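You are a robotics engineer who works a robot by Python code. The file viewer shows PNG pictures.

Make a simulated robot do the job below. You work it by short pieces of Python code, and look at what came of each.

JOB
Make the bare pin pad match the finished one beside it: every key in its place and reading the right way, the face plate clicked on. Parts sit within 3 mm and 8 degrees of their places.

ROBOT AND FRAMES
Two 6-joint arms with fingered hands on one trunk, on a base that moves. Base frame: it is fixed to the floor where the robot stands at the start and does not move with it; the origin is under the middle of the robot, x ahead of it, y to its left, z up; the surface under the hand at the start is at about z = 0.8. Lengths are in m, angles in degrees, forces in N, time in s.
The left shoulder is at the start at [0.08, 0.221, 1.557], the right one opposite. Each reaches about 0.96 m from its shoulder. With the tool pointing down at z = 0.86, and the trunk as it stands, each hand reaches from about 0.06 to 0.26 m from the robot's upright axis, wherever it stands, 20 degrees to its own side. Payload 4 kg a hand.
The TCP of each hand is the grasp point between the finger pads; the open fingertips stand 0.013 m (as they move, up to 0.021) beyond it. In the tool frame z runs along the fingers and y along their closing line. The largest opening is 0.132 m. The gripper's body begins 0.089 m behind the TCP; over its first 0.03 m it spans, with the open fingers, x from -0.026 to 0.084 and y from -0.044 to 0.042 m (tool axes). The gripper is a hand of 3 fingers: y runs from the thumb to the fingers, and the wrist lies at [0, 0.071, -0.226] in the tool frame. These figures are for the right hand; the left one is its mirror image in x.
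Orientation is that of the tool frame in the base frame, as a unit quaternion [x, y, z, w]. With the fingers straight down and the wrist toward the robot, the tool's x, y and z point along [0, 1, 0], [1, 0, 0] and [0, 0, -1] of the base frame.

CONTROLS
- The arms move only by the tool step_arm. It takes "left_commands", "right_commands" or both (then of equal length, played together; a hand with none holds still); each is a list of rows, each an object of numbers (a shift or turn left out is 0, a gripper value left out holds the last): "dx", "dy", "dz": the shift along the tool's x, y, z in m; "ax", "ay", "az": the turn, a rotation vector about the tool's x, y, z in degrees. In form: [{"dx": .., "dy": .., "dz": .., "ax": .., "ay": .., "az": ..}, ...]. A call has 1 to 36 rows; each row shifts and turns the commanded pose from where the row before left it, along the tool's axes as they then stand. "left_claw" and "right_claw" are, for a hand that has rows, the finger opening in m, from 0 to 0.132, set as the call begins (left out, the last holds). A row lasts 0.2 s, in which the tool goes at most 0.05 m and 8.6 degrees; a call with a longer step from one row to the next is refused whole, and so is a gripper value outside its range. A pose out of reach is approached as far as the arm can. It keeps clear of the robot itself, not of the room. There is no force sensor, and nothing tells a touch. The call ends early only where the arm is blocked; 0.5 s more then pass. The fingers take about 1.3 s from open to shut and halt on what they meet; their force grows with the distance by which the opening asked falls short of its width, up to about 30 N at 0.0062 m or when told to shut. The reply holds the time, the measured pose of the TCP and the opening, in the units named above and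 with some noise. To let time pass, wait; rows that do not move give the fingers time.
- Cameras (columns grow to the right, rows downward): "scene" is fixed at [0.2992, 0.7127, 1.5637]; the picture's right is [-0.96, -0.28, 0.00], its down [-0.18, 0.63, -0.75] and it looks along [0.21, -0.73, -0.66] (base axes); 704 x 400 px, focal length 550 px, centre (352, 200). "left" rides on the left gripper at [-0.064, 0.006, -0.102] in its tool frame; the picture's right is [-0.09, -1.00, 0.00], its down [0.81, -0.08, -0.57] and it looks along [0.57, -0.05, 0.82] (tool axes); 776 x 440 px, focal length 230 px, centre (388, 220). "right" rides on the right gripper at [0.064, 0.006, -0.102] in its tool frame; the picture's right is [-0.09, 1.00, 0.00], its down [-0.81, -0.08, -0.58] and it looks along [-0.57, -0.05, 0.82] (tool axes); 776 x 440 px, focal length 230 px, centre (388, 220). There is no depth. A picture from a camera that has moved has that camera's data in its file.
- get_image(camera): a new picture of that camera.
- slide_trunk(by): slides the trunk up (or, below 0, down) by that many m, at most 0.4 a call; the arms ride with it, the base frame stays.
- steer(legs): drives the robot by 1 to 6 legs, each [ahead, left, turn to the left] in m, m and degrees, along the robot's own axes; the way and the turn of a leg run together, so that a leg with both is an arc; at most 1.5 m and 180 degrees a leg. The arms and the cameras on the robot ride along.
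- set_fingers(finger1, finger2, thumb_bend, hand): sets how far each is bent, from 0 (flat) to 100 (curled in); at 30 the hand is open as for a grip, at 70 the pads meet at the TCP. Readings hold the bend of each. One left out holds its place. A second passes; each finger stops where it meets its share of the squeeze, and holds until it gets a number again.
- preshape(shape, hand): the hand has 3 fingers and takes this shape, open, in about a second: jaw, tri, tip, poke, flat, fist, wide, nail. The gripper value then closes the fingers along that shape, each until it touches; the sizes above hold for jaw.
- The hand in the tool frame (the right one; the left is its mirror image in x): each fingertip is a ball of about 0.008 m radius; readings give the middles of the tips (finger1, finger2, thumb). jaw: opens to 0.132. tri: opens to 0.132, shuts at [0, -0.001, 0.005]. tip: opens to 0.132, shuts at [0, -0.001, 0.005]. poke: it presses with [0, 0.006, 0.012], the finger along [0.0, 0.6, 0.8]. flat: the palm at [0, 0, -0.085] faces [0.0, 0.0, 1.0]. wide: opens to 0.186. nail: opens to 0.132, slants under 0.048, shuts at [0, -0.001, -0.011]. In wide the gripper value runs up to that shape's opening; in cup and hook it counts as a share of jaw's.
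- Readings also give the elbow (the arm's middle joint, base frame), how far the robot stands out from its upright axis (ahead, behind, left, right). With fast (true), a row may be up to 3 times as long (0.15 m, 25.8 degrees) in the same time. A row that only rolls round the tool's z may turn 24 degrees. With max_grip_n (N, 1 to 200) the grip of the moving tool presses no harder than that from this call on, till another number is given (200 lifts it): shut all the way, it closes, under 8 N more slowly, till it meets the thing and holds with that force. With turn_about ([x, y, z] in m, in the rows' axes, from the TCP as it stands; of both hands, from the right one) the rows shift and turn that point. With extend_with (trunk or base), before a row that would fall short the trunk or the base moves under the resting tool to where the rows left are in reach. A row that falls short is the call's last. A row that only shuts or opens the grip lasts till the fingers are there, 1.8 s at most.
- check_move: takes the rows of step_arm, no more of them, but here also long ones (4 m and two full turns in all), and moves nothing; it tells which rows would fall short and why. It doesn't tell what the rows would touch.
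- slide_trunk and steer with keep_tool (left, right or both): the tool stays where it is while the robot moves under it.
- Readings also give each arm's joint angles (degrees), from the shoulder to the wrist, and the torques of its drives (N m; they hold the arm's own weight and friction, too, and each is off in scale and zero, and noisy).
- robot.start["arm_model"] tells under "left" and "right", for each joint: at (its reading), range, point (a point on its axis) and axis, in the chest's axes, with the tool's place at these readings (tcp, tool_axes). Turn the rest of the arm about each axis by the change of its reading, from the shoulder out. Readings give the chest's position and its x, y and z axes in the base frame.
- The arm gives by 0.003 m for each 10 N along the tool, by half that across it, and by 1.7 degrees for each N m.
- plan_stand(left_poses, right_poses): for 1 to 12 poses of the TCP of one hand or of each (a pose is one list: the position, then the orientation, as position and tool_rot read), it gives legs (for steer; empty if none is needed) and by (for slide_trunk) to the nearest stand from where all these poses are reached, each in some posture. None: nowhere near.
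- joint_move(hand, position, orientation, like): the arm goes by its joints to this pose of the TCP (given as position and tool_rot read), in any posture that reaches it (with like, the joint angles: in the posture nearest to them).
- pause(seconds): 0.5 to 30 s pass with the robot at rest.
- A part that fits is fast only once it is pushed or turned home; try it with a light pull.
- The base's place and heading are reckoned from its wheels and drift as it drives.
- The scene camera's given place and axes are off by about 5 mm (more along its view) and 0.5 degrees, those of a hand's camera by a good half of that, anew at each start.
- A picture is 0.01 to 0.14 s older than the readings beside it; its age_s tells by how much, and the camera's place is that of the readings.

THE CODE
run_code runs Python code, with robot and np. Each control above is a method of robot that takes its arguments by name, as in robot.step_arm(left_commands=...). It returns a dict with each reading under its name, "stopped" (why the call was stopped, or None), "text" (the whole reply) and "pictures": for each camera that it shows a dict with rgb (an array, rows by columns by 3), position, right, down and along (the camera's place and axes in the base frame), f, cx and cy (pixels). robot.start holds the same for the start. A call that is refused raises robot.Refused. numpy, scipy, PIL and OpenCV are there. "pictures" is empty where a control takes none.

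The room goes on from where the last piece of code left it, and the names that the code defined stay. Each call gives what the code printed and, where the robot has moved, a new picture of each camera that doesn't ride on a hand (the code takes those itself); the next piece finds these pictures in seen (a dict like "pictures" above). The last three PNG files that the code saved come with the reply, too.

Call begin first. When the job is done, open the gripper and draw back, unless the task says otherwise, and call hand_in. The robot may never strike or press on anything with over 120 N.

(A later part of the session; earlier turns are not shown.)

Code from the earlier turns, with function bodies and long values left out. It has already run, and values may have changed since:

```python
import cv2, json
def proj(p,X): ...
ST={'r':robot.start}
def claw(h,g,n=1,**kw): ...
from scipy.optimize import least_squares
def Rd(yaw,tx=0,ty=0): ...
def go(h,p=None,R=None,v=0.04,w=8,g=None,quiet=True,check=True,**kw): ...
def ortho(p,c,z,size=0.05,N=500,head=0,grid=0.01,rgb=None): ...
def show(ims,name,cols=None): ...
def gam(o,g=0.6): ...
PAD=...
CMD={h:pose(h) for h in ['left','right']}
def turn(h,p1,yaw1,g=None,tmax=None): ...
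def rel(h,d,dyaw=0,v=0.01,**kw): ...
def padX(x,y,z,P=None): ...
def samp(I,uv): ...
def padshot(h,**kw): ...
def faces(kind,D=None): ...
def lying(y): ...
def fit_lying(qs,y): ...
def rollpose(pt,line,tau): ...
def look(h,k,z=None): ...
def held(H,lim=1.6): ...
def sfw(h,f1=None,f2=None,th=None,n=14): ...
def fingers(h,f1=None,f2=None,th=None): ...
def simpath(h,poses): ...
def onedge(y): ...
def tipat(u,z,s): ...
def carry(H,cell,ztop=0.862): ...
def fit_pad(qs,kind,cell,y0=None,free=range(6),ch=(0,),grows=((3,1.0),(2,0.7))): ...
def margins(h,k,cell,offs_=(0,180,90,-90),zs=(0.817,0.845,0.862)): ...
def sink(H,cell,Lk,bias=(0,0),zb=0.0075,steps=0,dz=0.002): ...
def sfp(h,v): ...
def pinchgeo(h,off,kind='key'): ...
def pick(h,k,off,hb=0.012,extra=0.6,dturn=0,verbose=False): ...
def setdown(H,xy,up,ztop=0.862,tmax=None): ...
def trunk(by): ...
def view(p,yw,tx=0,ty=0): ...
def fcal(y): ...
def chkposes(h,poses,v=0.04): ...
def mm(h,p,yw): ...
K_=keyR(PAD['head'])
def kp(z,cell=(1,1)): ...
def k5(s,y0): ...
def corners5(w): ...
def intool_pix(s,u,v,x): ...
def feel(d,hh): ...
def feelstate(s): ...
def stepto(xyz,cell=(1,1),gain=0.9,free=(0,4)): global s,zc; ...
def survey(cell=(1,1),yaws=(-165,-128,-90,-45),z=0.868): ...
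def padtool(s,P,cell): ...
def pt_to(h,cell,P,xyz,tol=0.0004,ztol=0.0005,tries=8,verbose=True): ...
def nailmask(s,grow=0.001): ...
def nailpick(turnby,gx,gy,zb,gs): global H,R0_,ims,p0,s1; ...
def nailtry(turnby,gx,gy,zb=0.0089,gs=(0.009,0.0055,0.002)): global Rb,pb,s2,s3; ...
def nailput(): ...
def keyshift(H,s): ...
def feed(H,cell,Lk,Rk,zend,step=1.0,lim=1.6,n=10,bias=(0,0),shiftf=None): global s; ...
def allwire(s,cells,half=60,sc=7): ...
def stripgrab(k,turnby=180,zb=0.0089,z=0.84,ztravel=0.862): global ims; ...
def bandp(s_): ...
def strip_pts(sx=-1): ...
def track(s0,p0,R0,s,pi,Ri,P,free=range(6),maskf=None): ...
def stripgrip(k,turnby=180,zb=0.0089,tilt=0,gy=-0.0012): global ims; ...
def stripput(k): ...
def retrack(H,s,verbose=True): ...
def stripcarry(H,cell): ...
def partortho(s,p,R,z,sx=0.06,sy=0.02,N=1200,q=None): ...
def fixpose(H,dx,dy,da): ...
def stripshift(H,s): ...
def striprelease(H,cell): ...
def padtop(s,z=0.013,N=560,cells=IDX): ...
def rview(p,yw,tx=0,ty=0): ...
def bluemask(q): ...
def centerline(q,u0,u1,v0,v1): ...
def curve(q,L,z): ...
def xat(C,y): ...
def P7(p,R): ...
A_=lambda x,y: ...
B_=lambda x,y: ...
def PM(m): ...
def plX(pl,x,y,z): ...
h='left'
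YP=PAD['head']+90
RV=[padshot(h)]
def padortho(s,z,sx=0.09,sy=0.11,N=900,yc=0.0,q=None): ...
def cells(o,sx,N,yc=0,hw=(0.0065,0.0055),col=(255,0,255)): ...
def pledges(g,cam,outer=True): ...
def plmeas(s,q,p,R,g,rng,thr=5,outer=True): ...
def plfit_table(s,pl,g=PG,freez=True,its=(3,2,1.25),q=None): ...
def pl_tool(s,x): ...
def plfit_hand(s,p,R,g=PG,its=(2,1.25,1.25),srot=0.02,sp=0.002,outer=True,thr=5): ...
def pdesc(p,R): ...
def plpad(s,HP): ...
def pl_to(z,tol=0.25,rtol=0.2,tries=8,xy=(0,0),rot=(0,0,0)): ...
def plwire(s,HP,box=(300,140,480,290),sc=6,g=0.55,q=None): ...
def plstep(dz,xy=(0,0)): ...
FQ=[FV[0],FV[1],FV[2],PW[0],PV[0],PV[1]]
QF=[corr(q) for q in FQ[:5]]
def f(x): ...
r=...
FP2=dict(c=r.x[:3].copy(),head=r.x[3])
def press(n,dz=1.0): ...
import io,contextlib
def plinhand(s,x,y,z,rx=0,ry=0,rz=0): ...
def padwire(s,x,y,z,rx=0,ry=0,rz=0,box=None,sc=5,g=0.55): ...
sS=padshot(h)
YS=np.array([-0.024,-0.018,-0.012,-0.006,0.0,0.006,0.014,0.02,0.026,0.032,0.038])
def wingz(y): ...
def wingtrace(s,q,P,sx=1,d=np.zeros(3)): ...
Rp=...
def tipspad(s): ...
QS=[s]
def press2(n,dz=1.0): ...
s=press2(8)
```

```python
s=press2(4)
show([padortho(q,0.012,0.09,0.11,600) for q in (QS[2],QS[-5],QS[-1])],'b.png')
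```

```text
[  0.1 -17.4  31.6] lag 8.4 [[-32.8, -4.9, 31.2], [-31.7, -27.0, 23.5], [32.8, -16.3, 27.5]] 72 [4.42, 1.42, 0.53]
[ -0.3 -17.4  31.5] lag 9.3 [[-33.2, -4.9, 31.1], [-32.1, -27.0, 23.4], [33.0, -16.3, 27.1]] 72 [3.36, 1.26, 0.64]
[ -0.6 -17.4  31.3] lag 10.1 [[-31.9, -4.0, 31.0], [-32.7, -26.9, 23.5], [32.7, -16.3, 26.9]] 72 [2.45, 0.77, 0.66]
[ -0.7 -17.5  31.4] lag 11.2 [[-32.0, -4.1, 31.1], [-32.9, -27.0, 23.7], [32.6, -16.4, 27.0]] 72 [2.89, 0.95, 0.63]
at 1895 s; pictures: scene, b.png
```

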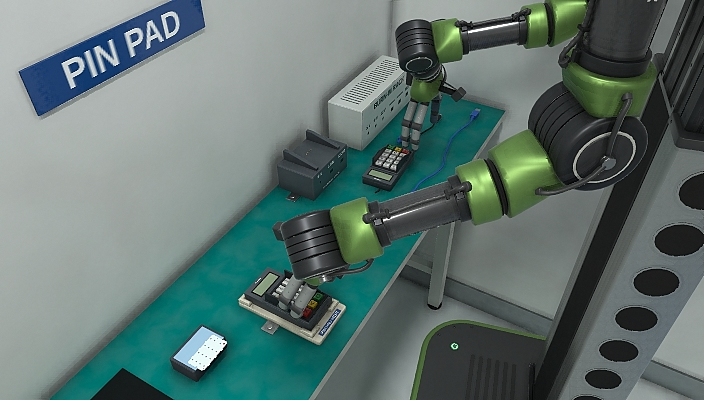

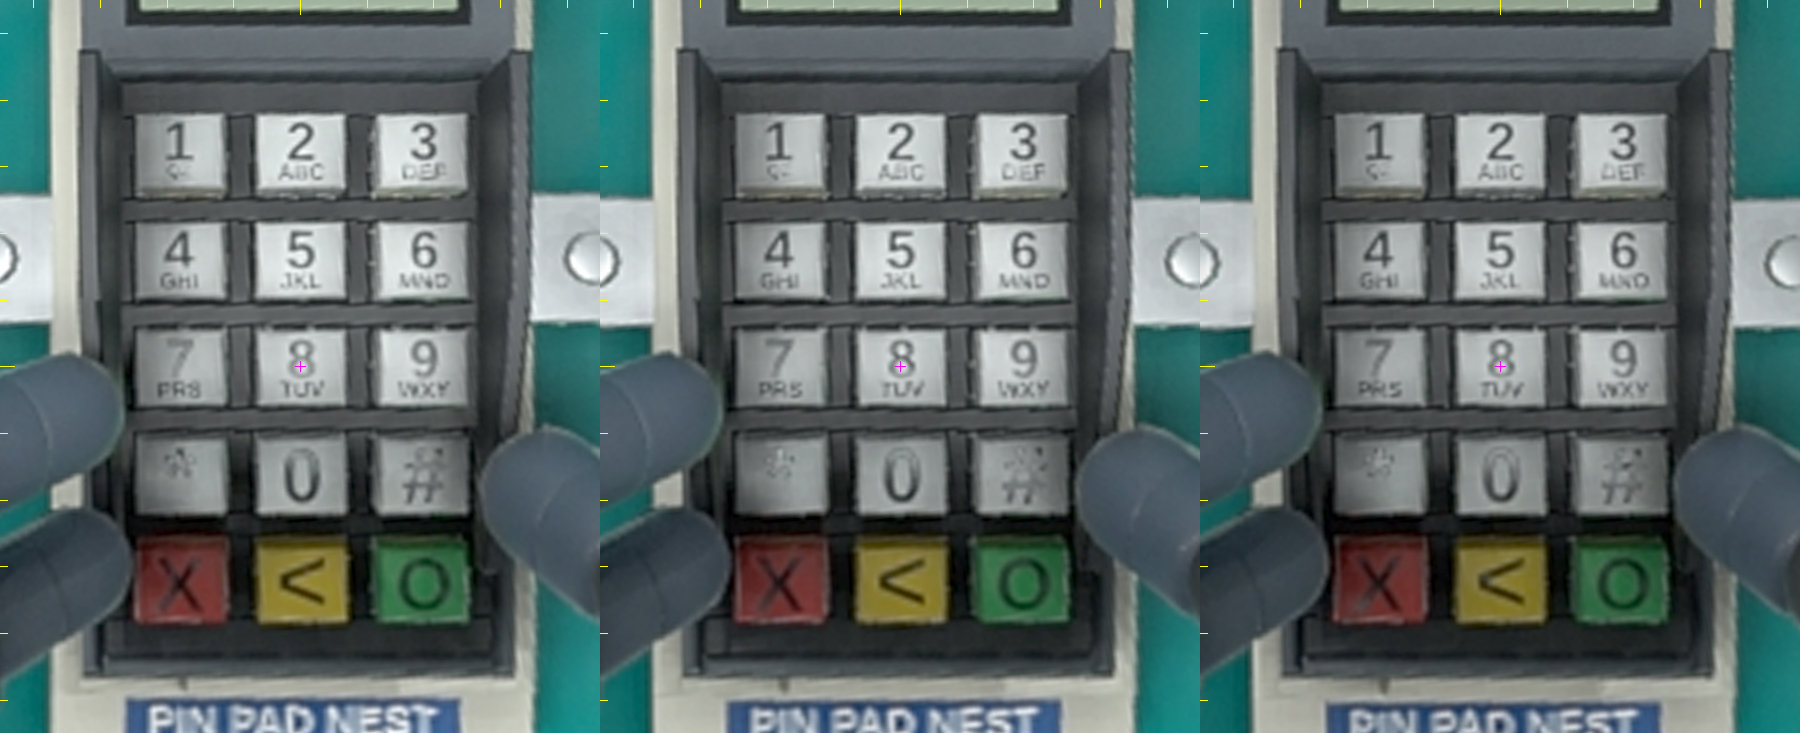

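```python
with contextlib.redirect_stdout(io.StringIO()): rel(h,[0,0,0.014],v=0.004)
s=padshot(h); QS.append(s); print(padtool(s,np.zeros(3),(2,1)))
def endview(s,yc,z=0.008,q=None,P=None,g=0.45):
    P=P or PAD; return gam(ortho(q or s['o'],padX(0,yc,0,P)[:2],P['c'][2]+z,(0.08,0.024),960,P['head'],grid=0.005),g)
ims=[]
for q in (RV[2],QS[0],QS[-2],QS[-1],sS): ims+=[endview(q,0.043),endview(q,-0.043)]
q=dict(QF[3]); q['position']=q['position']-r.x[21:24]; ims+=[endview(None,0.043,q=q,P=FP2),endview(None,-0.043,q=q,P=FP2)]
show(ims,'b.png',2)
```

```text
[ -0.9994 -17.3611  36.766 ]
at 1897 s; pictures: scene, b.png
```

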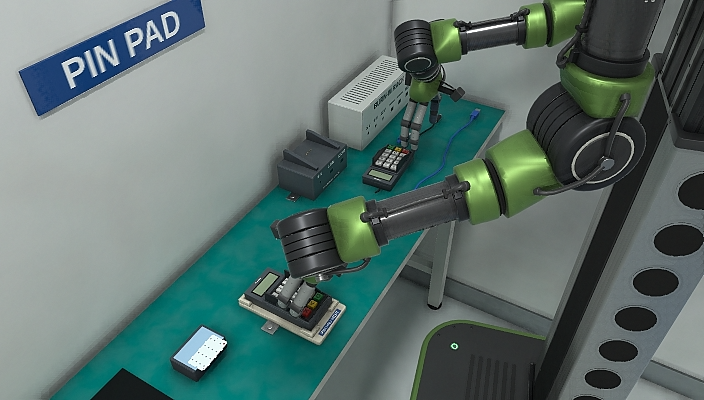

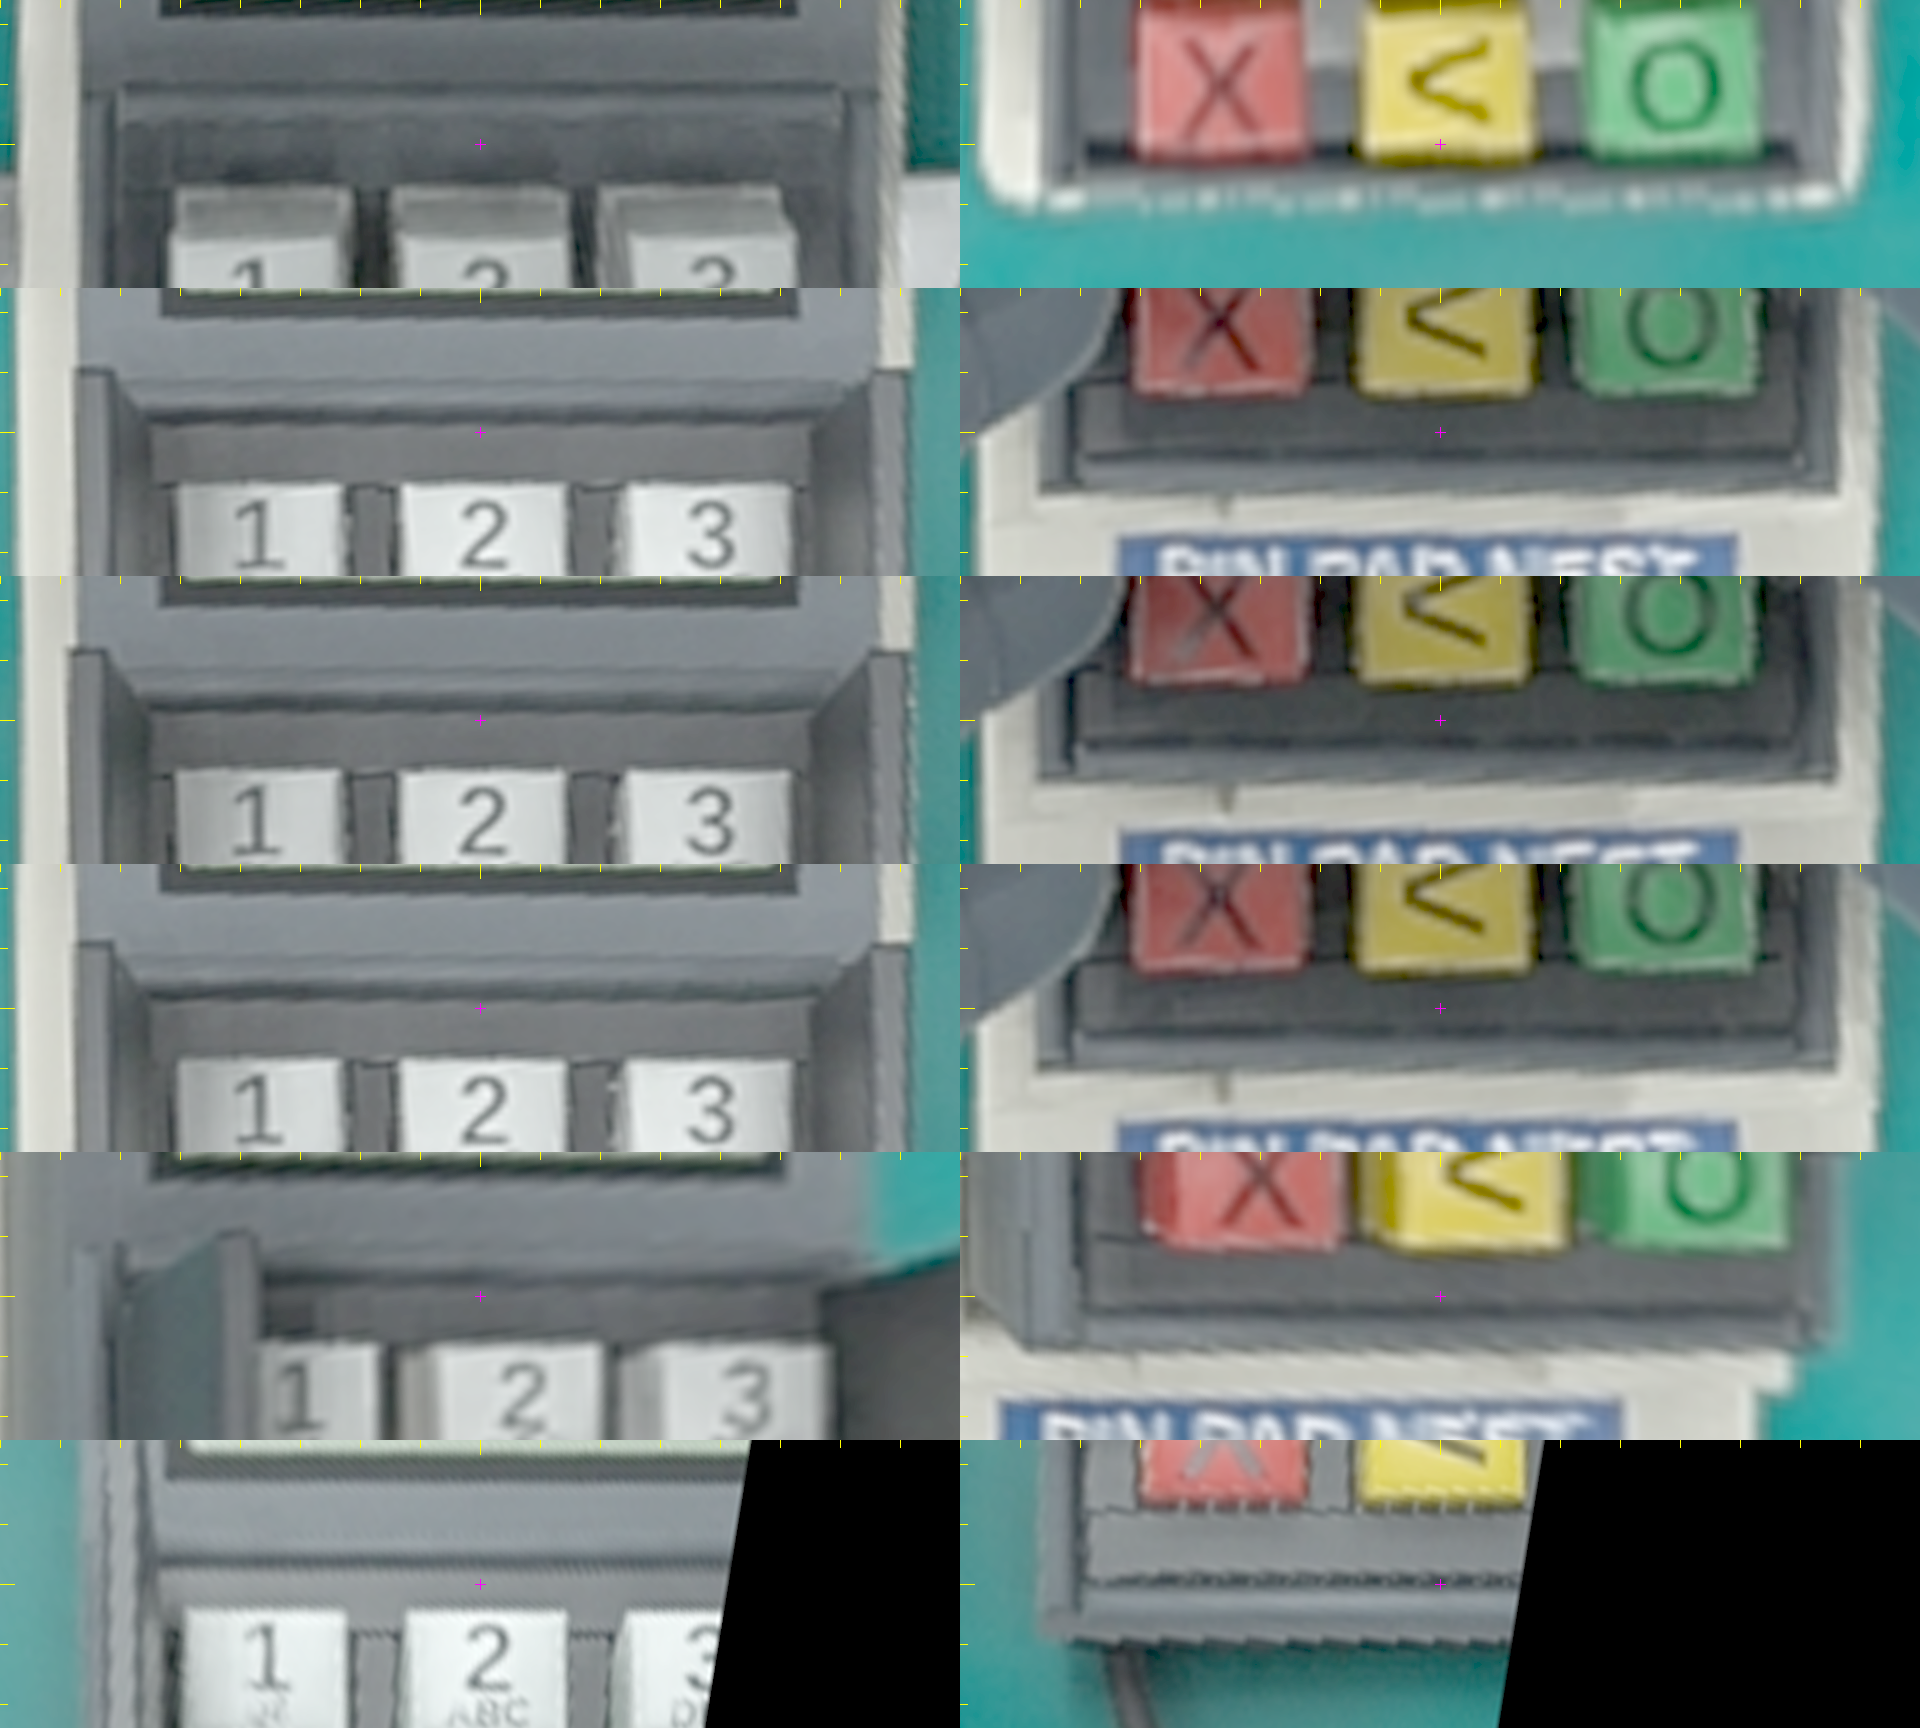

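```python
RFIT=r
def sideview():
    with contextlib.redirect_stdout(io.StringIO()):
        p,R=CMD[h]; go(h,np.r_[p[:2],PAD['c'][2]+0.062],v=0.015); go(h,padX(0,0,0.062),Rd(YP),v=0.02,w=6); claw(h,0.11,3)
        turn(h,padX(-0.02,0.005,0.058),PAD['head']+180-4)
    s=padshot(h); print(s['o']['n'],wingtrace(s,s['o'],PAD)); return s
print('before',wingtrace(sS,sS['o'],PAD))
sS2=sideview()
show(list(padwire(sS,0,0,6.1))+list(padwire(sS2,0,0,6.1)),'b.png',2)
```

```text
before [0.5 1.5 1.4 1.2 0.9 0.8 0.7 0.6 0.5 0.4 0. ]
72 [1.6 1.5 1.5 1.3 1.  0.9 0.9 1.  0.9 0.8 0.7]
at 1904 s; pictures: scene, b.png
```

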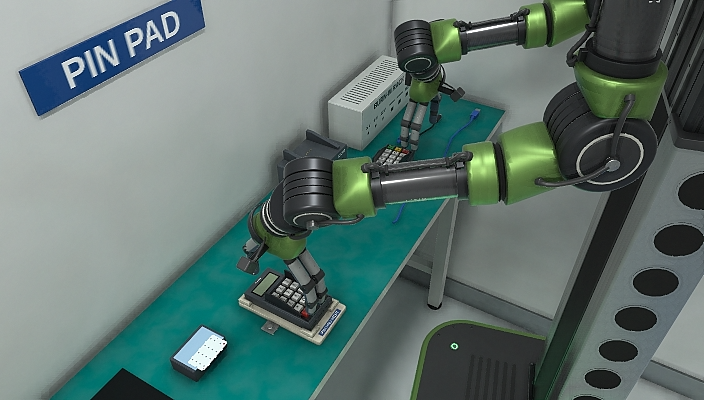

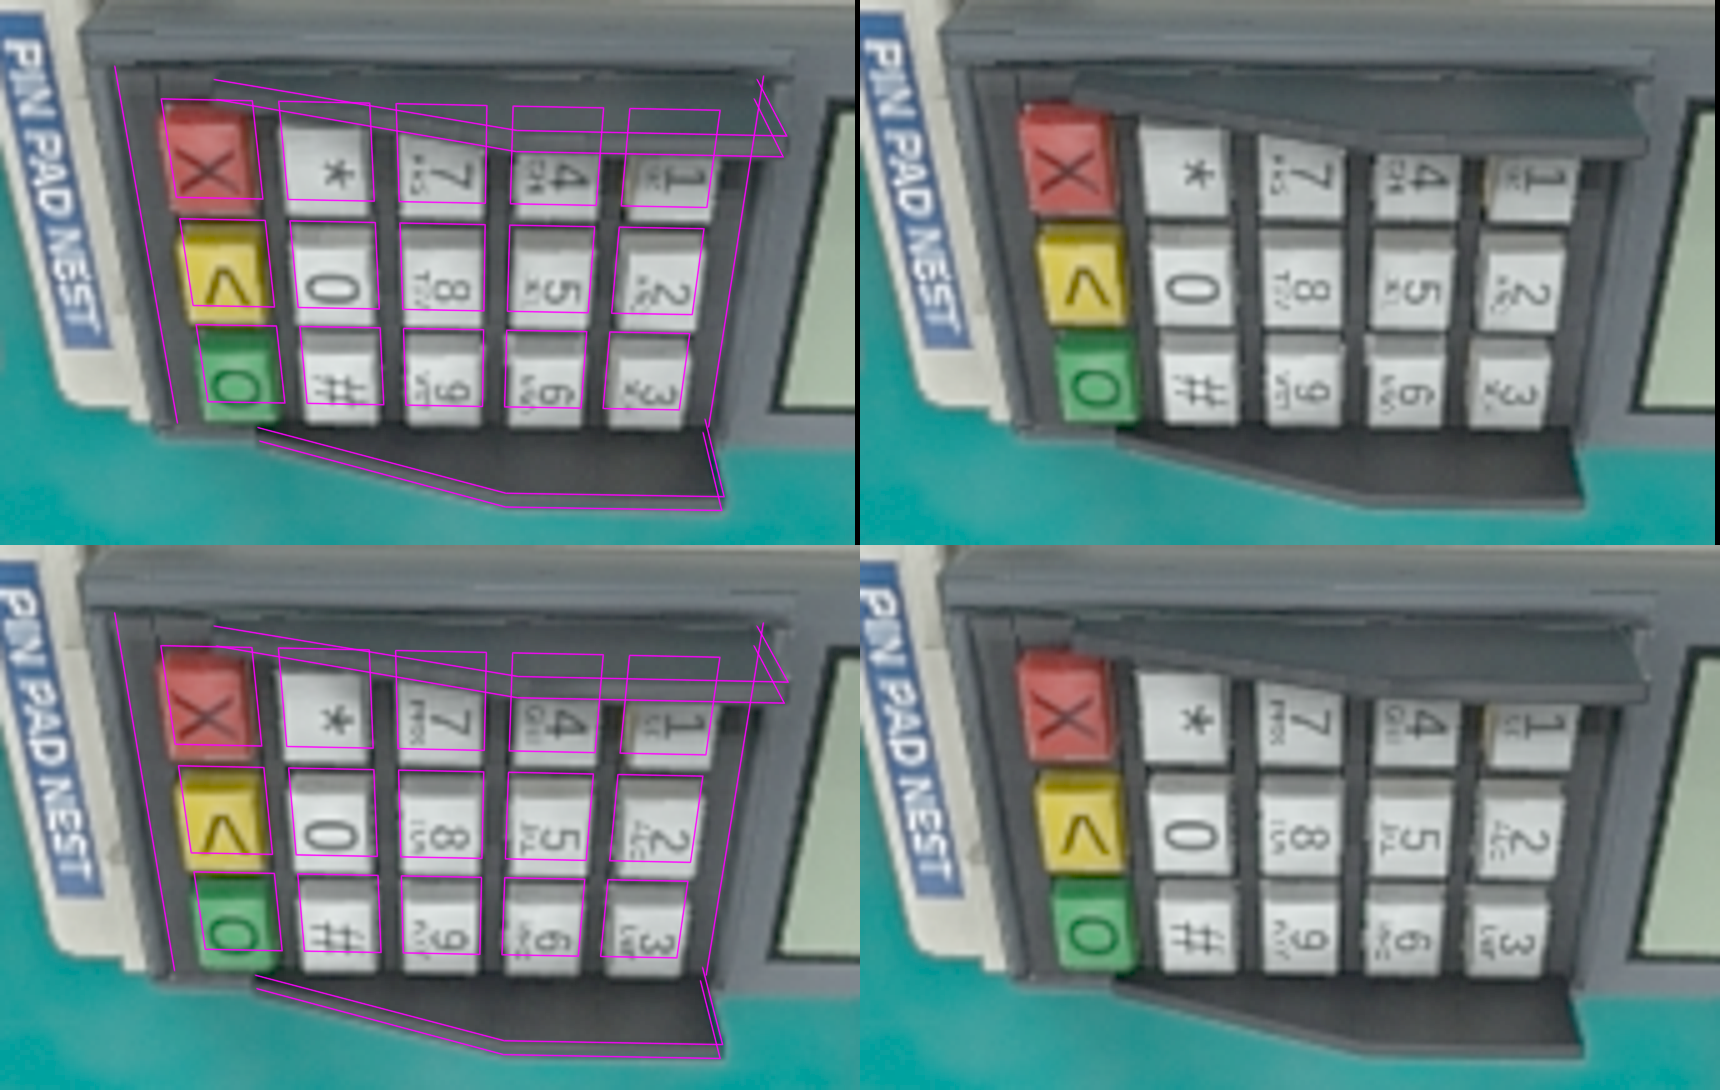

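```python
with contextlib.redirect_stdout(io.StringIO()):
    turn(h,padX(0,0.035,0.058),YP)
sD=padshot(h)
with contextlib.redirect_stdout(io.StringIO()):
    go(h,padX(0.0,0.02,0.055),Rd(YP-50),v=0.02)
sE=padshot(h); print(sD['o']['n'],sE['o']['n'])
MV=[QS[-1],sS2,sD,sE]
def o13(s,P=None,q=None): 
    P=P or PAD; return gam(ortho(q or s['o'],padX(0,0,0,P)[:2],P['c'][2]+0.013,(0.10,0.11),900,P['head']),0.45)
show([o13(s) for s in MV],'b.png',2)
```

```text
72 72
at 1910 s; pictures: scene, b.png
```

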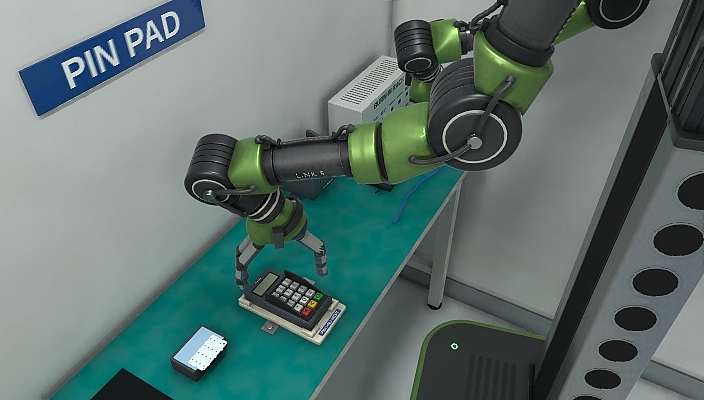

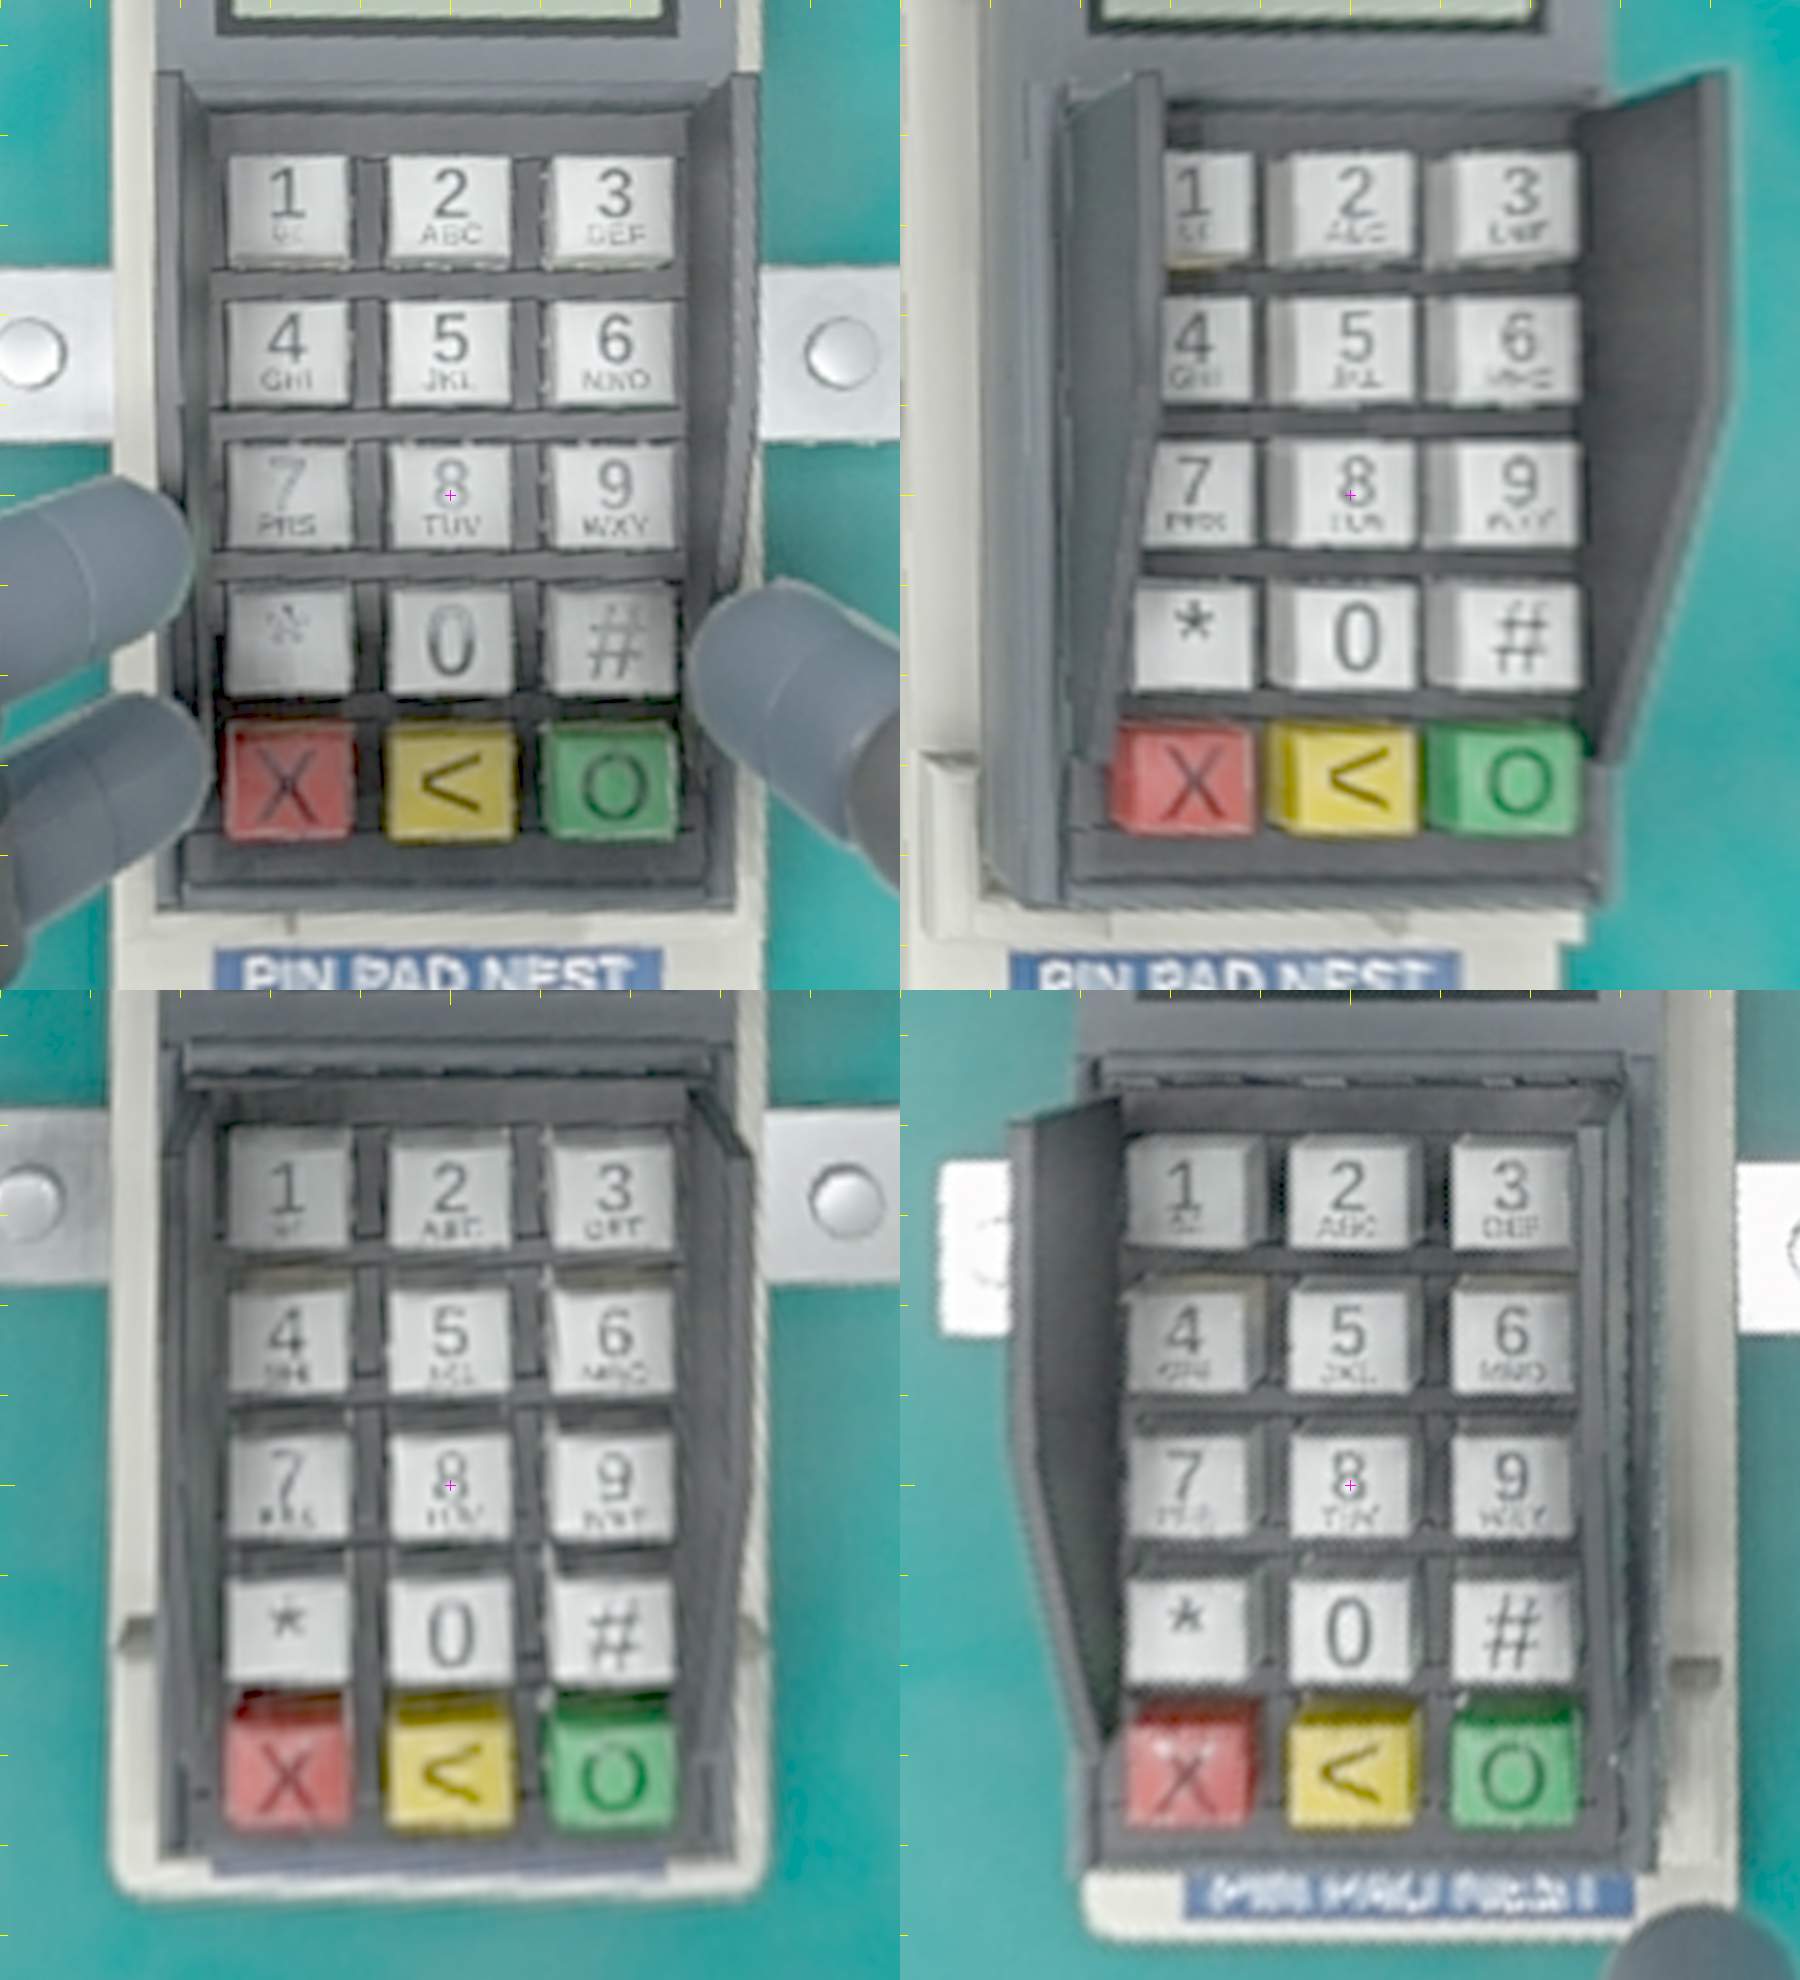

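```python
OM=[dict(k2=(450,195),k8=(451,482),k0=(451,640),kX=(287,785),kO=(615,786),wlo=(157,73),wli=(182,73),wri=(733,73),wro=(760,73)),
dict(k2=(456,193),k8=(457,482),k0=(457,637),kX=(296,783),kO=(620,782),wlo=(236,73),wli=(262,72),wri=(802,70),wro=(829,68),llo=(187,762),lli=(212,764),lri=(692,765),lro=(719,765)),
dict(k2=(450,198),k8=(450,487),k0=(451,644),kX=(287,789),kO=(613,789),wlo=(162,166),wli=(187,168),wri=(727,168),wro=(752,168),llo=(175,768),lli=(200,768),lri=(700,772),lro=(727,772)),
dict(k2=(447,197),k8=(447,484),k0=(448,642),kX=(286,787),kO=(612,789),wlo=(108,133),wli=(132,133),wri=(678,137),wro=(701,137),llo=(195,765),lli=(220,765),lri=(690,770),lro=(715,770))]
def bundle(MV,OM):
    UV=[{k:proj(s['o'],padX((u-450)/9000,-(v-495)/9000,0.013)) for k,(u,v) in ob.items()} for s,ob in zip(MV,OM)]
    def f(x):
        zl,zr,W,xc,y0,zk,zll,zlr,yl,xl=x[:10]; G=x[10:20].reshape(5,2); w=0.0027
        M=dict(wlo=(xc-W,y0,zl),wli=(xc-W+w,y0,zl),wri=(xc+W-w,y0,zr),wro=(xc+W,y0,zr),llo=(xl-W,yl,zll),lli=(xl-W+w,yl,zll),lri=(xl+W-w,yl,zlr),lro=(xl+W,yl,zlr))
        for k,g in zip(('k2','k8','k0','kX','kO'),G): M[k]=(g[0],g[1],zk)
        out=[]
        for i,(s,uv) in enumerate(zip(MV,UV)):
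            for k,e in uv.items(): out+=list((proj(s['o'],padX(*M[k])+x[20+3*i:23+3*i])-e)/0.3)
        return np.r_[out,x[20:]/0.0003,(W-0.02975)/0.0003]
    r=least_squares(f,np.r_[0.028,0.028,0.02975,0,0.043,0.013,0.013,0.013,-0.03,0,0,0.033,0,0.001,0,-0.016,-0.018,-0.032,0.018,-0.032,np.zeros(3*len(MV))],x_scale=1e-3)
    print(dict(zip('zl zr W xc y0 zk zll zlr yl xl'.split(),(r.x[:10]*1000).round(2))),np.sqrt(np.mean(r.fun**2))*0.3,(np.sqrt(np.diag(np.linalg.inv(r.jac.T@r.jac)))[:10]*1000).round(2))
bundle(MV,OM)
def fq(i): q=dict(QF[i]); q['position']=q['position']-RFIT.x[12+3*i:15+3*i]; return q
show([o13(None,FP2,fq(i)) for i in (0,1,2,3)],'b.png',2)
```

```text
{'zl': np.float64(28.09), 'zr': np.float64(28.37), 'W': np.float64(29.63), 'xc': np.float64(-0.04), 'y0': np.float64(42.67), 'zk': np.float64(14.14), 'zll': np.float64(12.87), 'zlr': np.float64(13.54), 'yl': np.float64(-30.15), 'xl': np.float64(0.25)} 0.34321569350588976 [0.38 0.39 0.08 0.16 0.16 0.41 0.44 0.43 0.26 0.17]
at 1910 s; pictures: b.png
```

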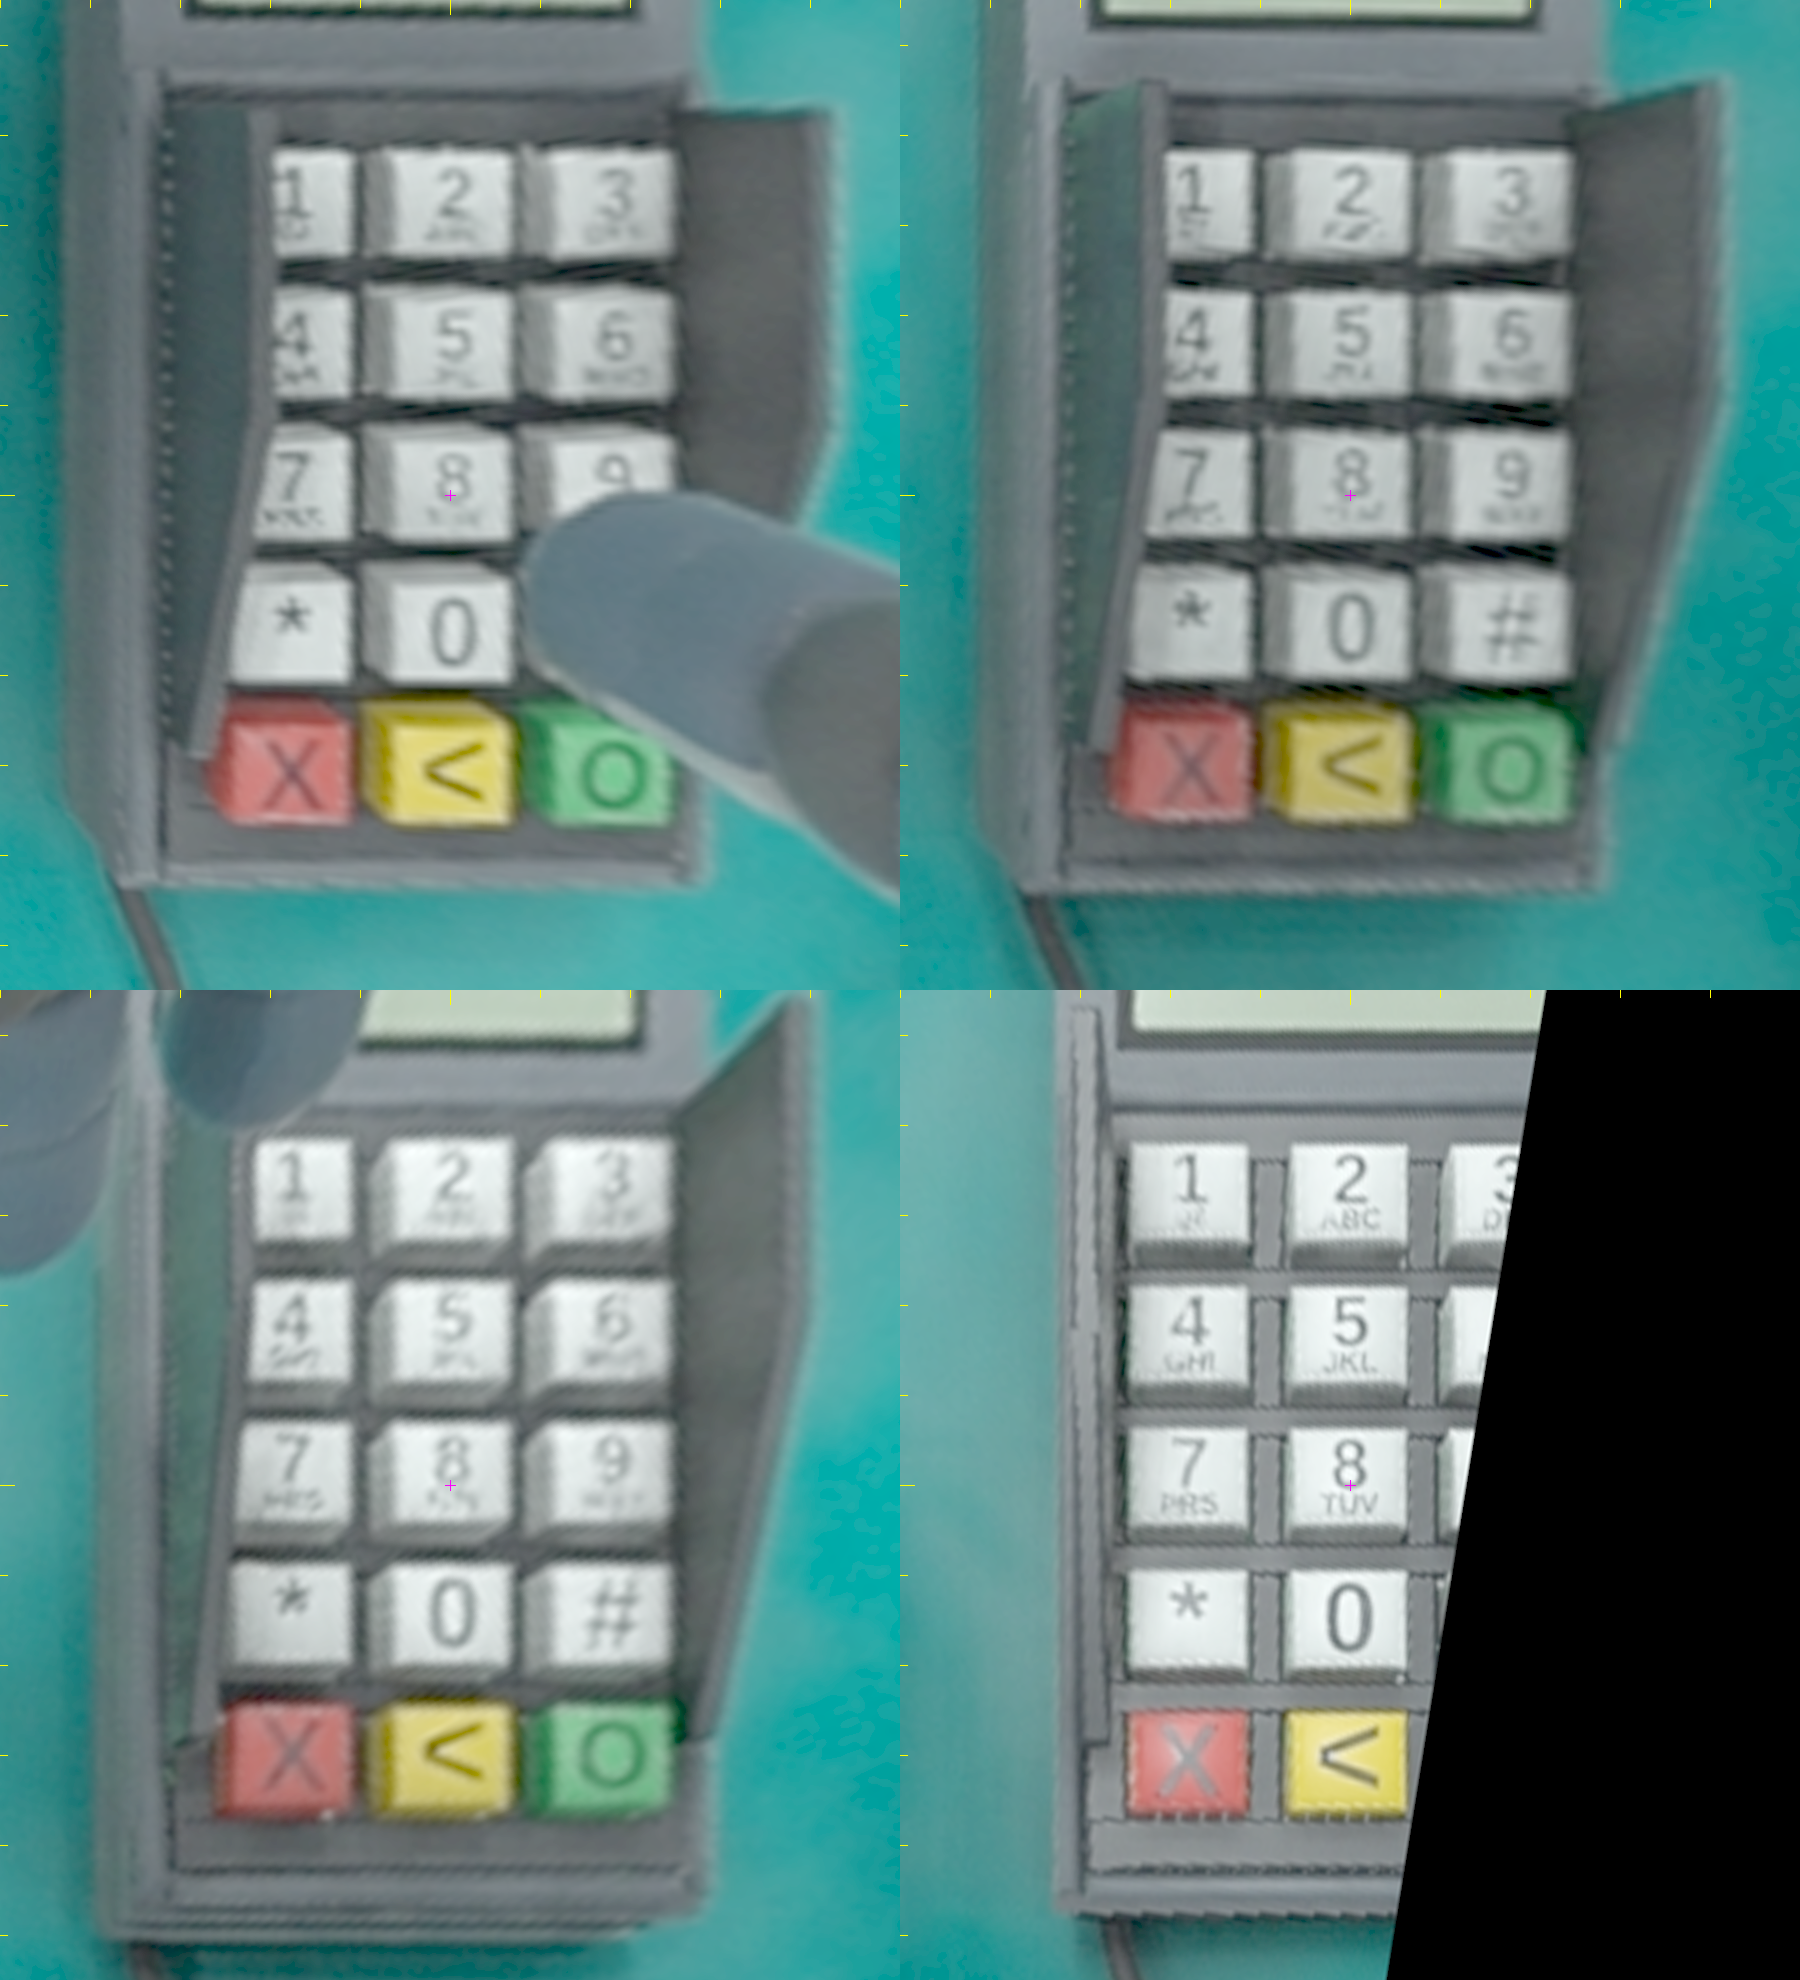

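```python
with contextlib.redirect_stdout(io.StringIO()):
    go(h,padX(0,0.020,0.052),Rd(YP),v=0.02); claw(h,0.074,4)
s=pt_to(h,(2,1),np.array([0,-0.0004,0.0]),(0,19,27.5),tol=0.0005,ztol=0.0006,tries=7)
claw(h,0.066,4); g0=padshot(h)
claw(h,0.0,10,max_grip_n=5); claw(h,0.0,3,max_grip_n=8)
g1=padshot(h); print(padtool(g1,np.zeros(3),(2,1)).round(2),'lag %.1f'%((g1['t']-CMD[h][0])[2]*1000),g1['gap'],tipspad(g1))
QS=[g1]; s=press2(3,-1.0)
show([o13(q)[::1,100:800] for q in (g0,QS[-1])],'b.png')
```

```text
at [-0.19 22.28 54.71] 72 lag 2.7
left at [0.5682 0.1656 0.8773] err mm [ 0.7 -0.9  4. ] deg [-0.11  0.01 -0.41] q [13.8, 5.1, 0.0, 72.9, 34.9, -98.1, 60.2] gap 0.0737
left at [0.5706 0.1666 0.8495] err mm [3.1 0.1 3.5] deg [-0.04 -0.34 -0.06] q [13.8, 6.9, 0.0, 65.8, 34.7, -93.2, 57.3] gap 0.0737
  at [-0.49 20.63 27.53] 72 lag 2.7
  at [ 0.69 18.8  26.9 ] 72 lag 2.1
  at [ 0.05 18.21 27.14] 72 lag 2.0
  at [ 0.18 18.14 27.63] 72 lag 2.2
left at [0.5689 0.1656 0.8497] err mm [ 1.6 -1.1  3.1] deg [-0.04 -0.34 -0.06] q [13.8, 6.6, 0.0, 66.3, 34.7, -93.4, 57.3] gap 0.0737
  at [-0.29 18.97 27.97] 72 lag 2.6
[-0.38 18.96 27.42] lag 2.1 0.0561 [[-36.6  31.2  22.3]
 [-36.5   7.3  22.6]
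 [ 36.4  18.6  23.2]]
[-0.1 19.1 28. ] lag 1.7 [[-36.3, 31.3, 23.0], [-36.2, 7.4, 23.2], [36.7, 18.7, 23.7]] 72 [11.69, 7.48, -0.14]
[-0.2 19.1 28. ] lag 0.7 [[-36.4, 31.3, 22.9], [-36.3, 7.4, 23.2], [36.6, 18.7, 23.7]] 72 [11.99, 7.23, -0.22]
[-0.2 19.2 28.1] lag -0.3 [[-36.4, 31.4, 23.0], [-36.3, 7.5, 23.3], [36.6, 18.9, 23.8]] 72 [13.43, 7.62, 0.03]
at 1930 s; pictures: scene, b.png
```

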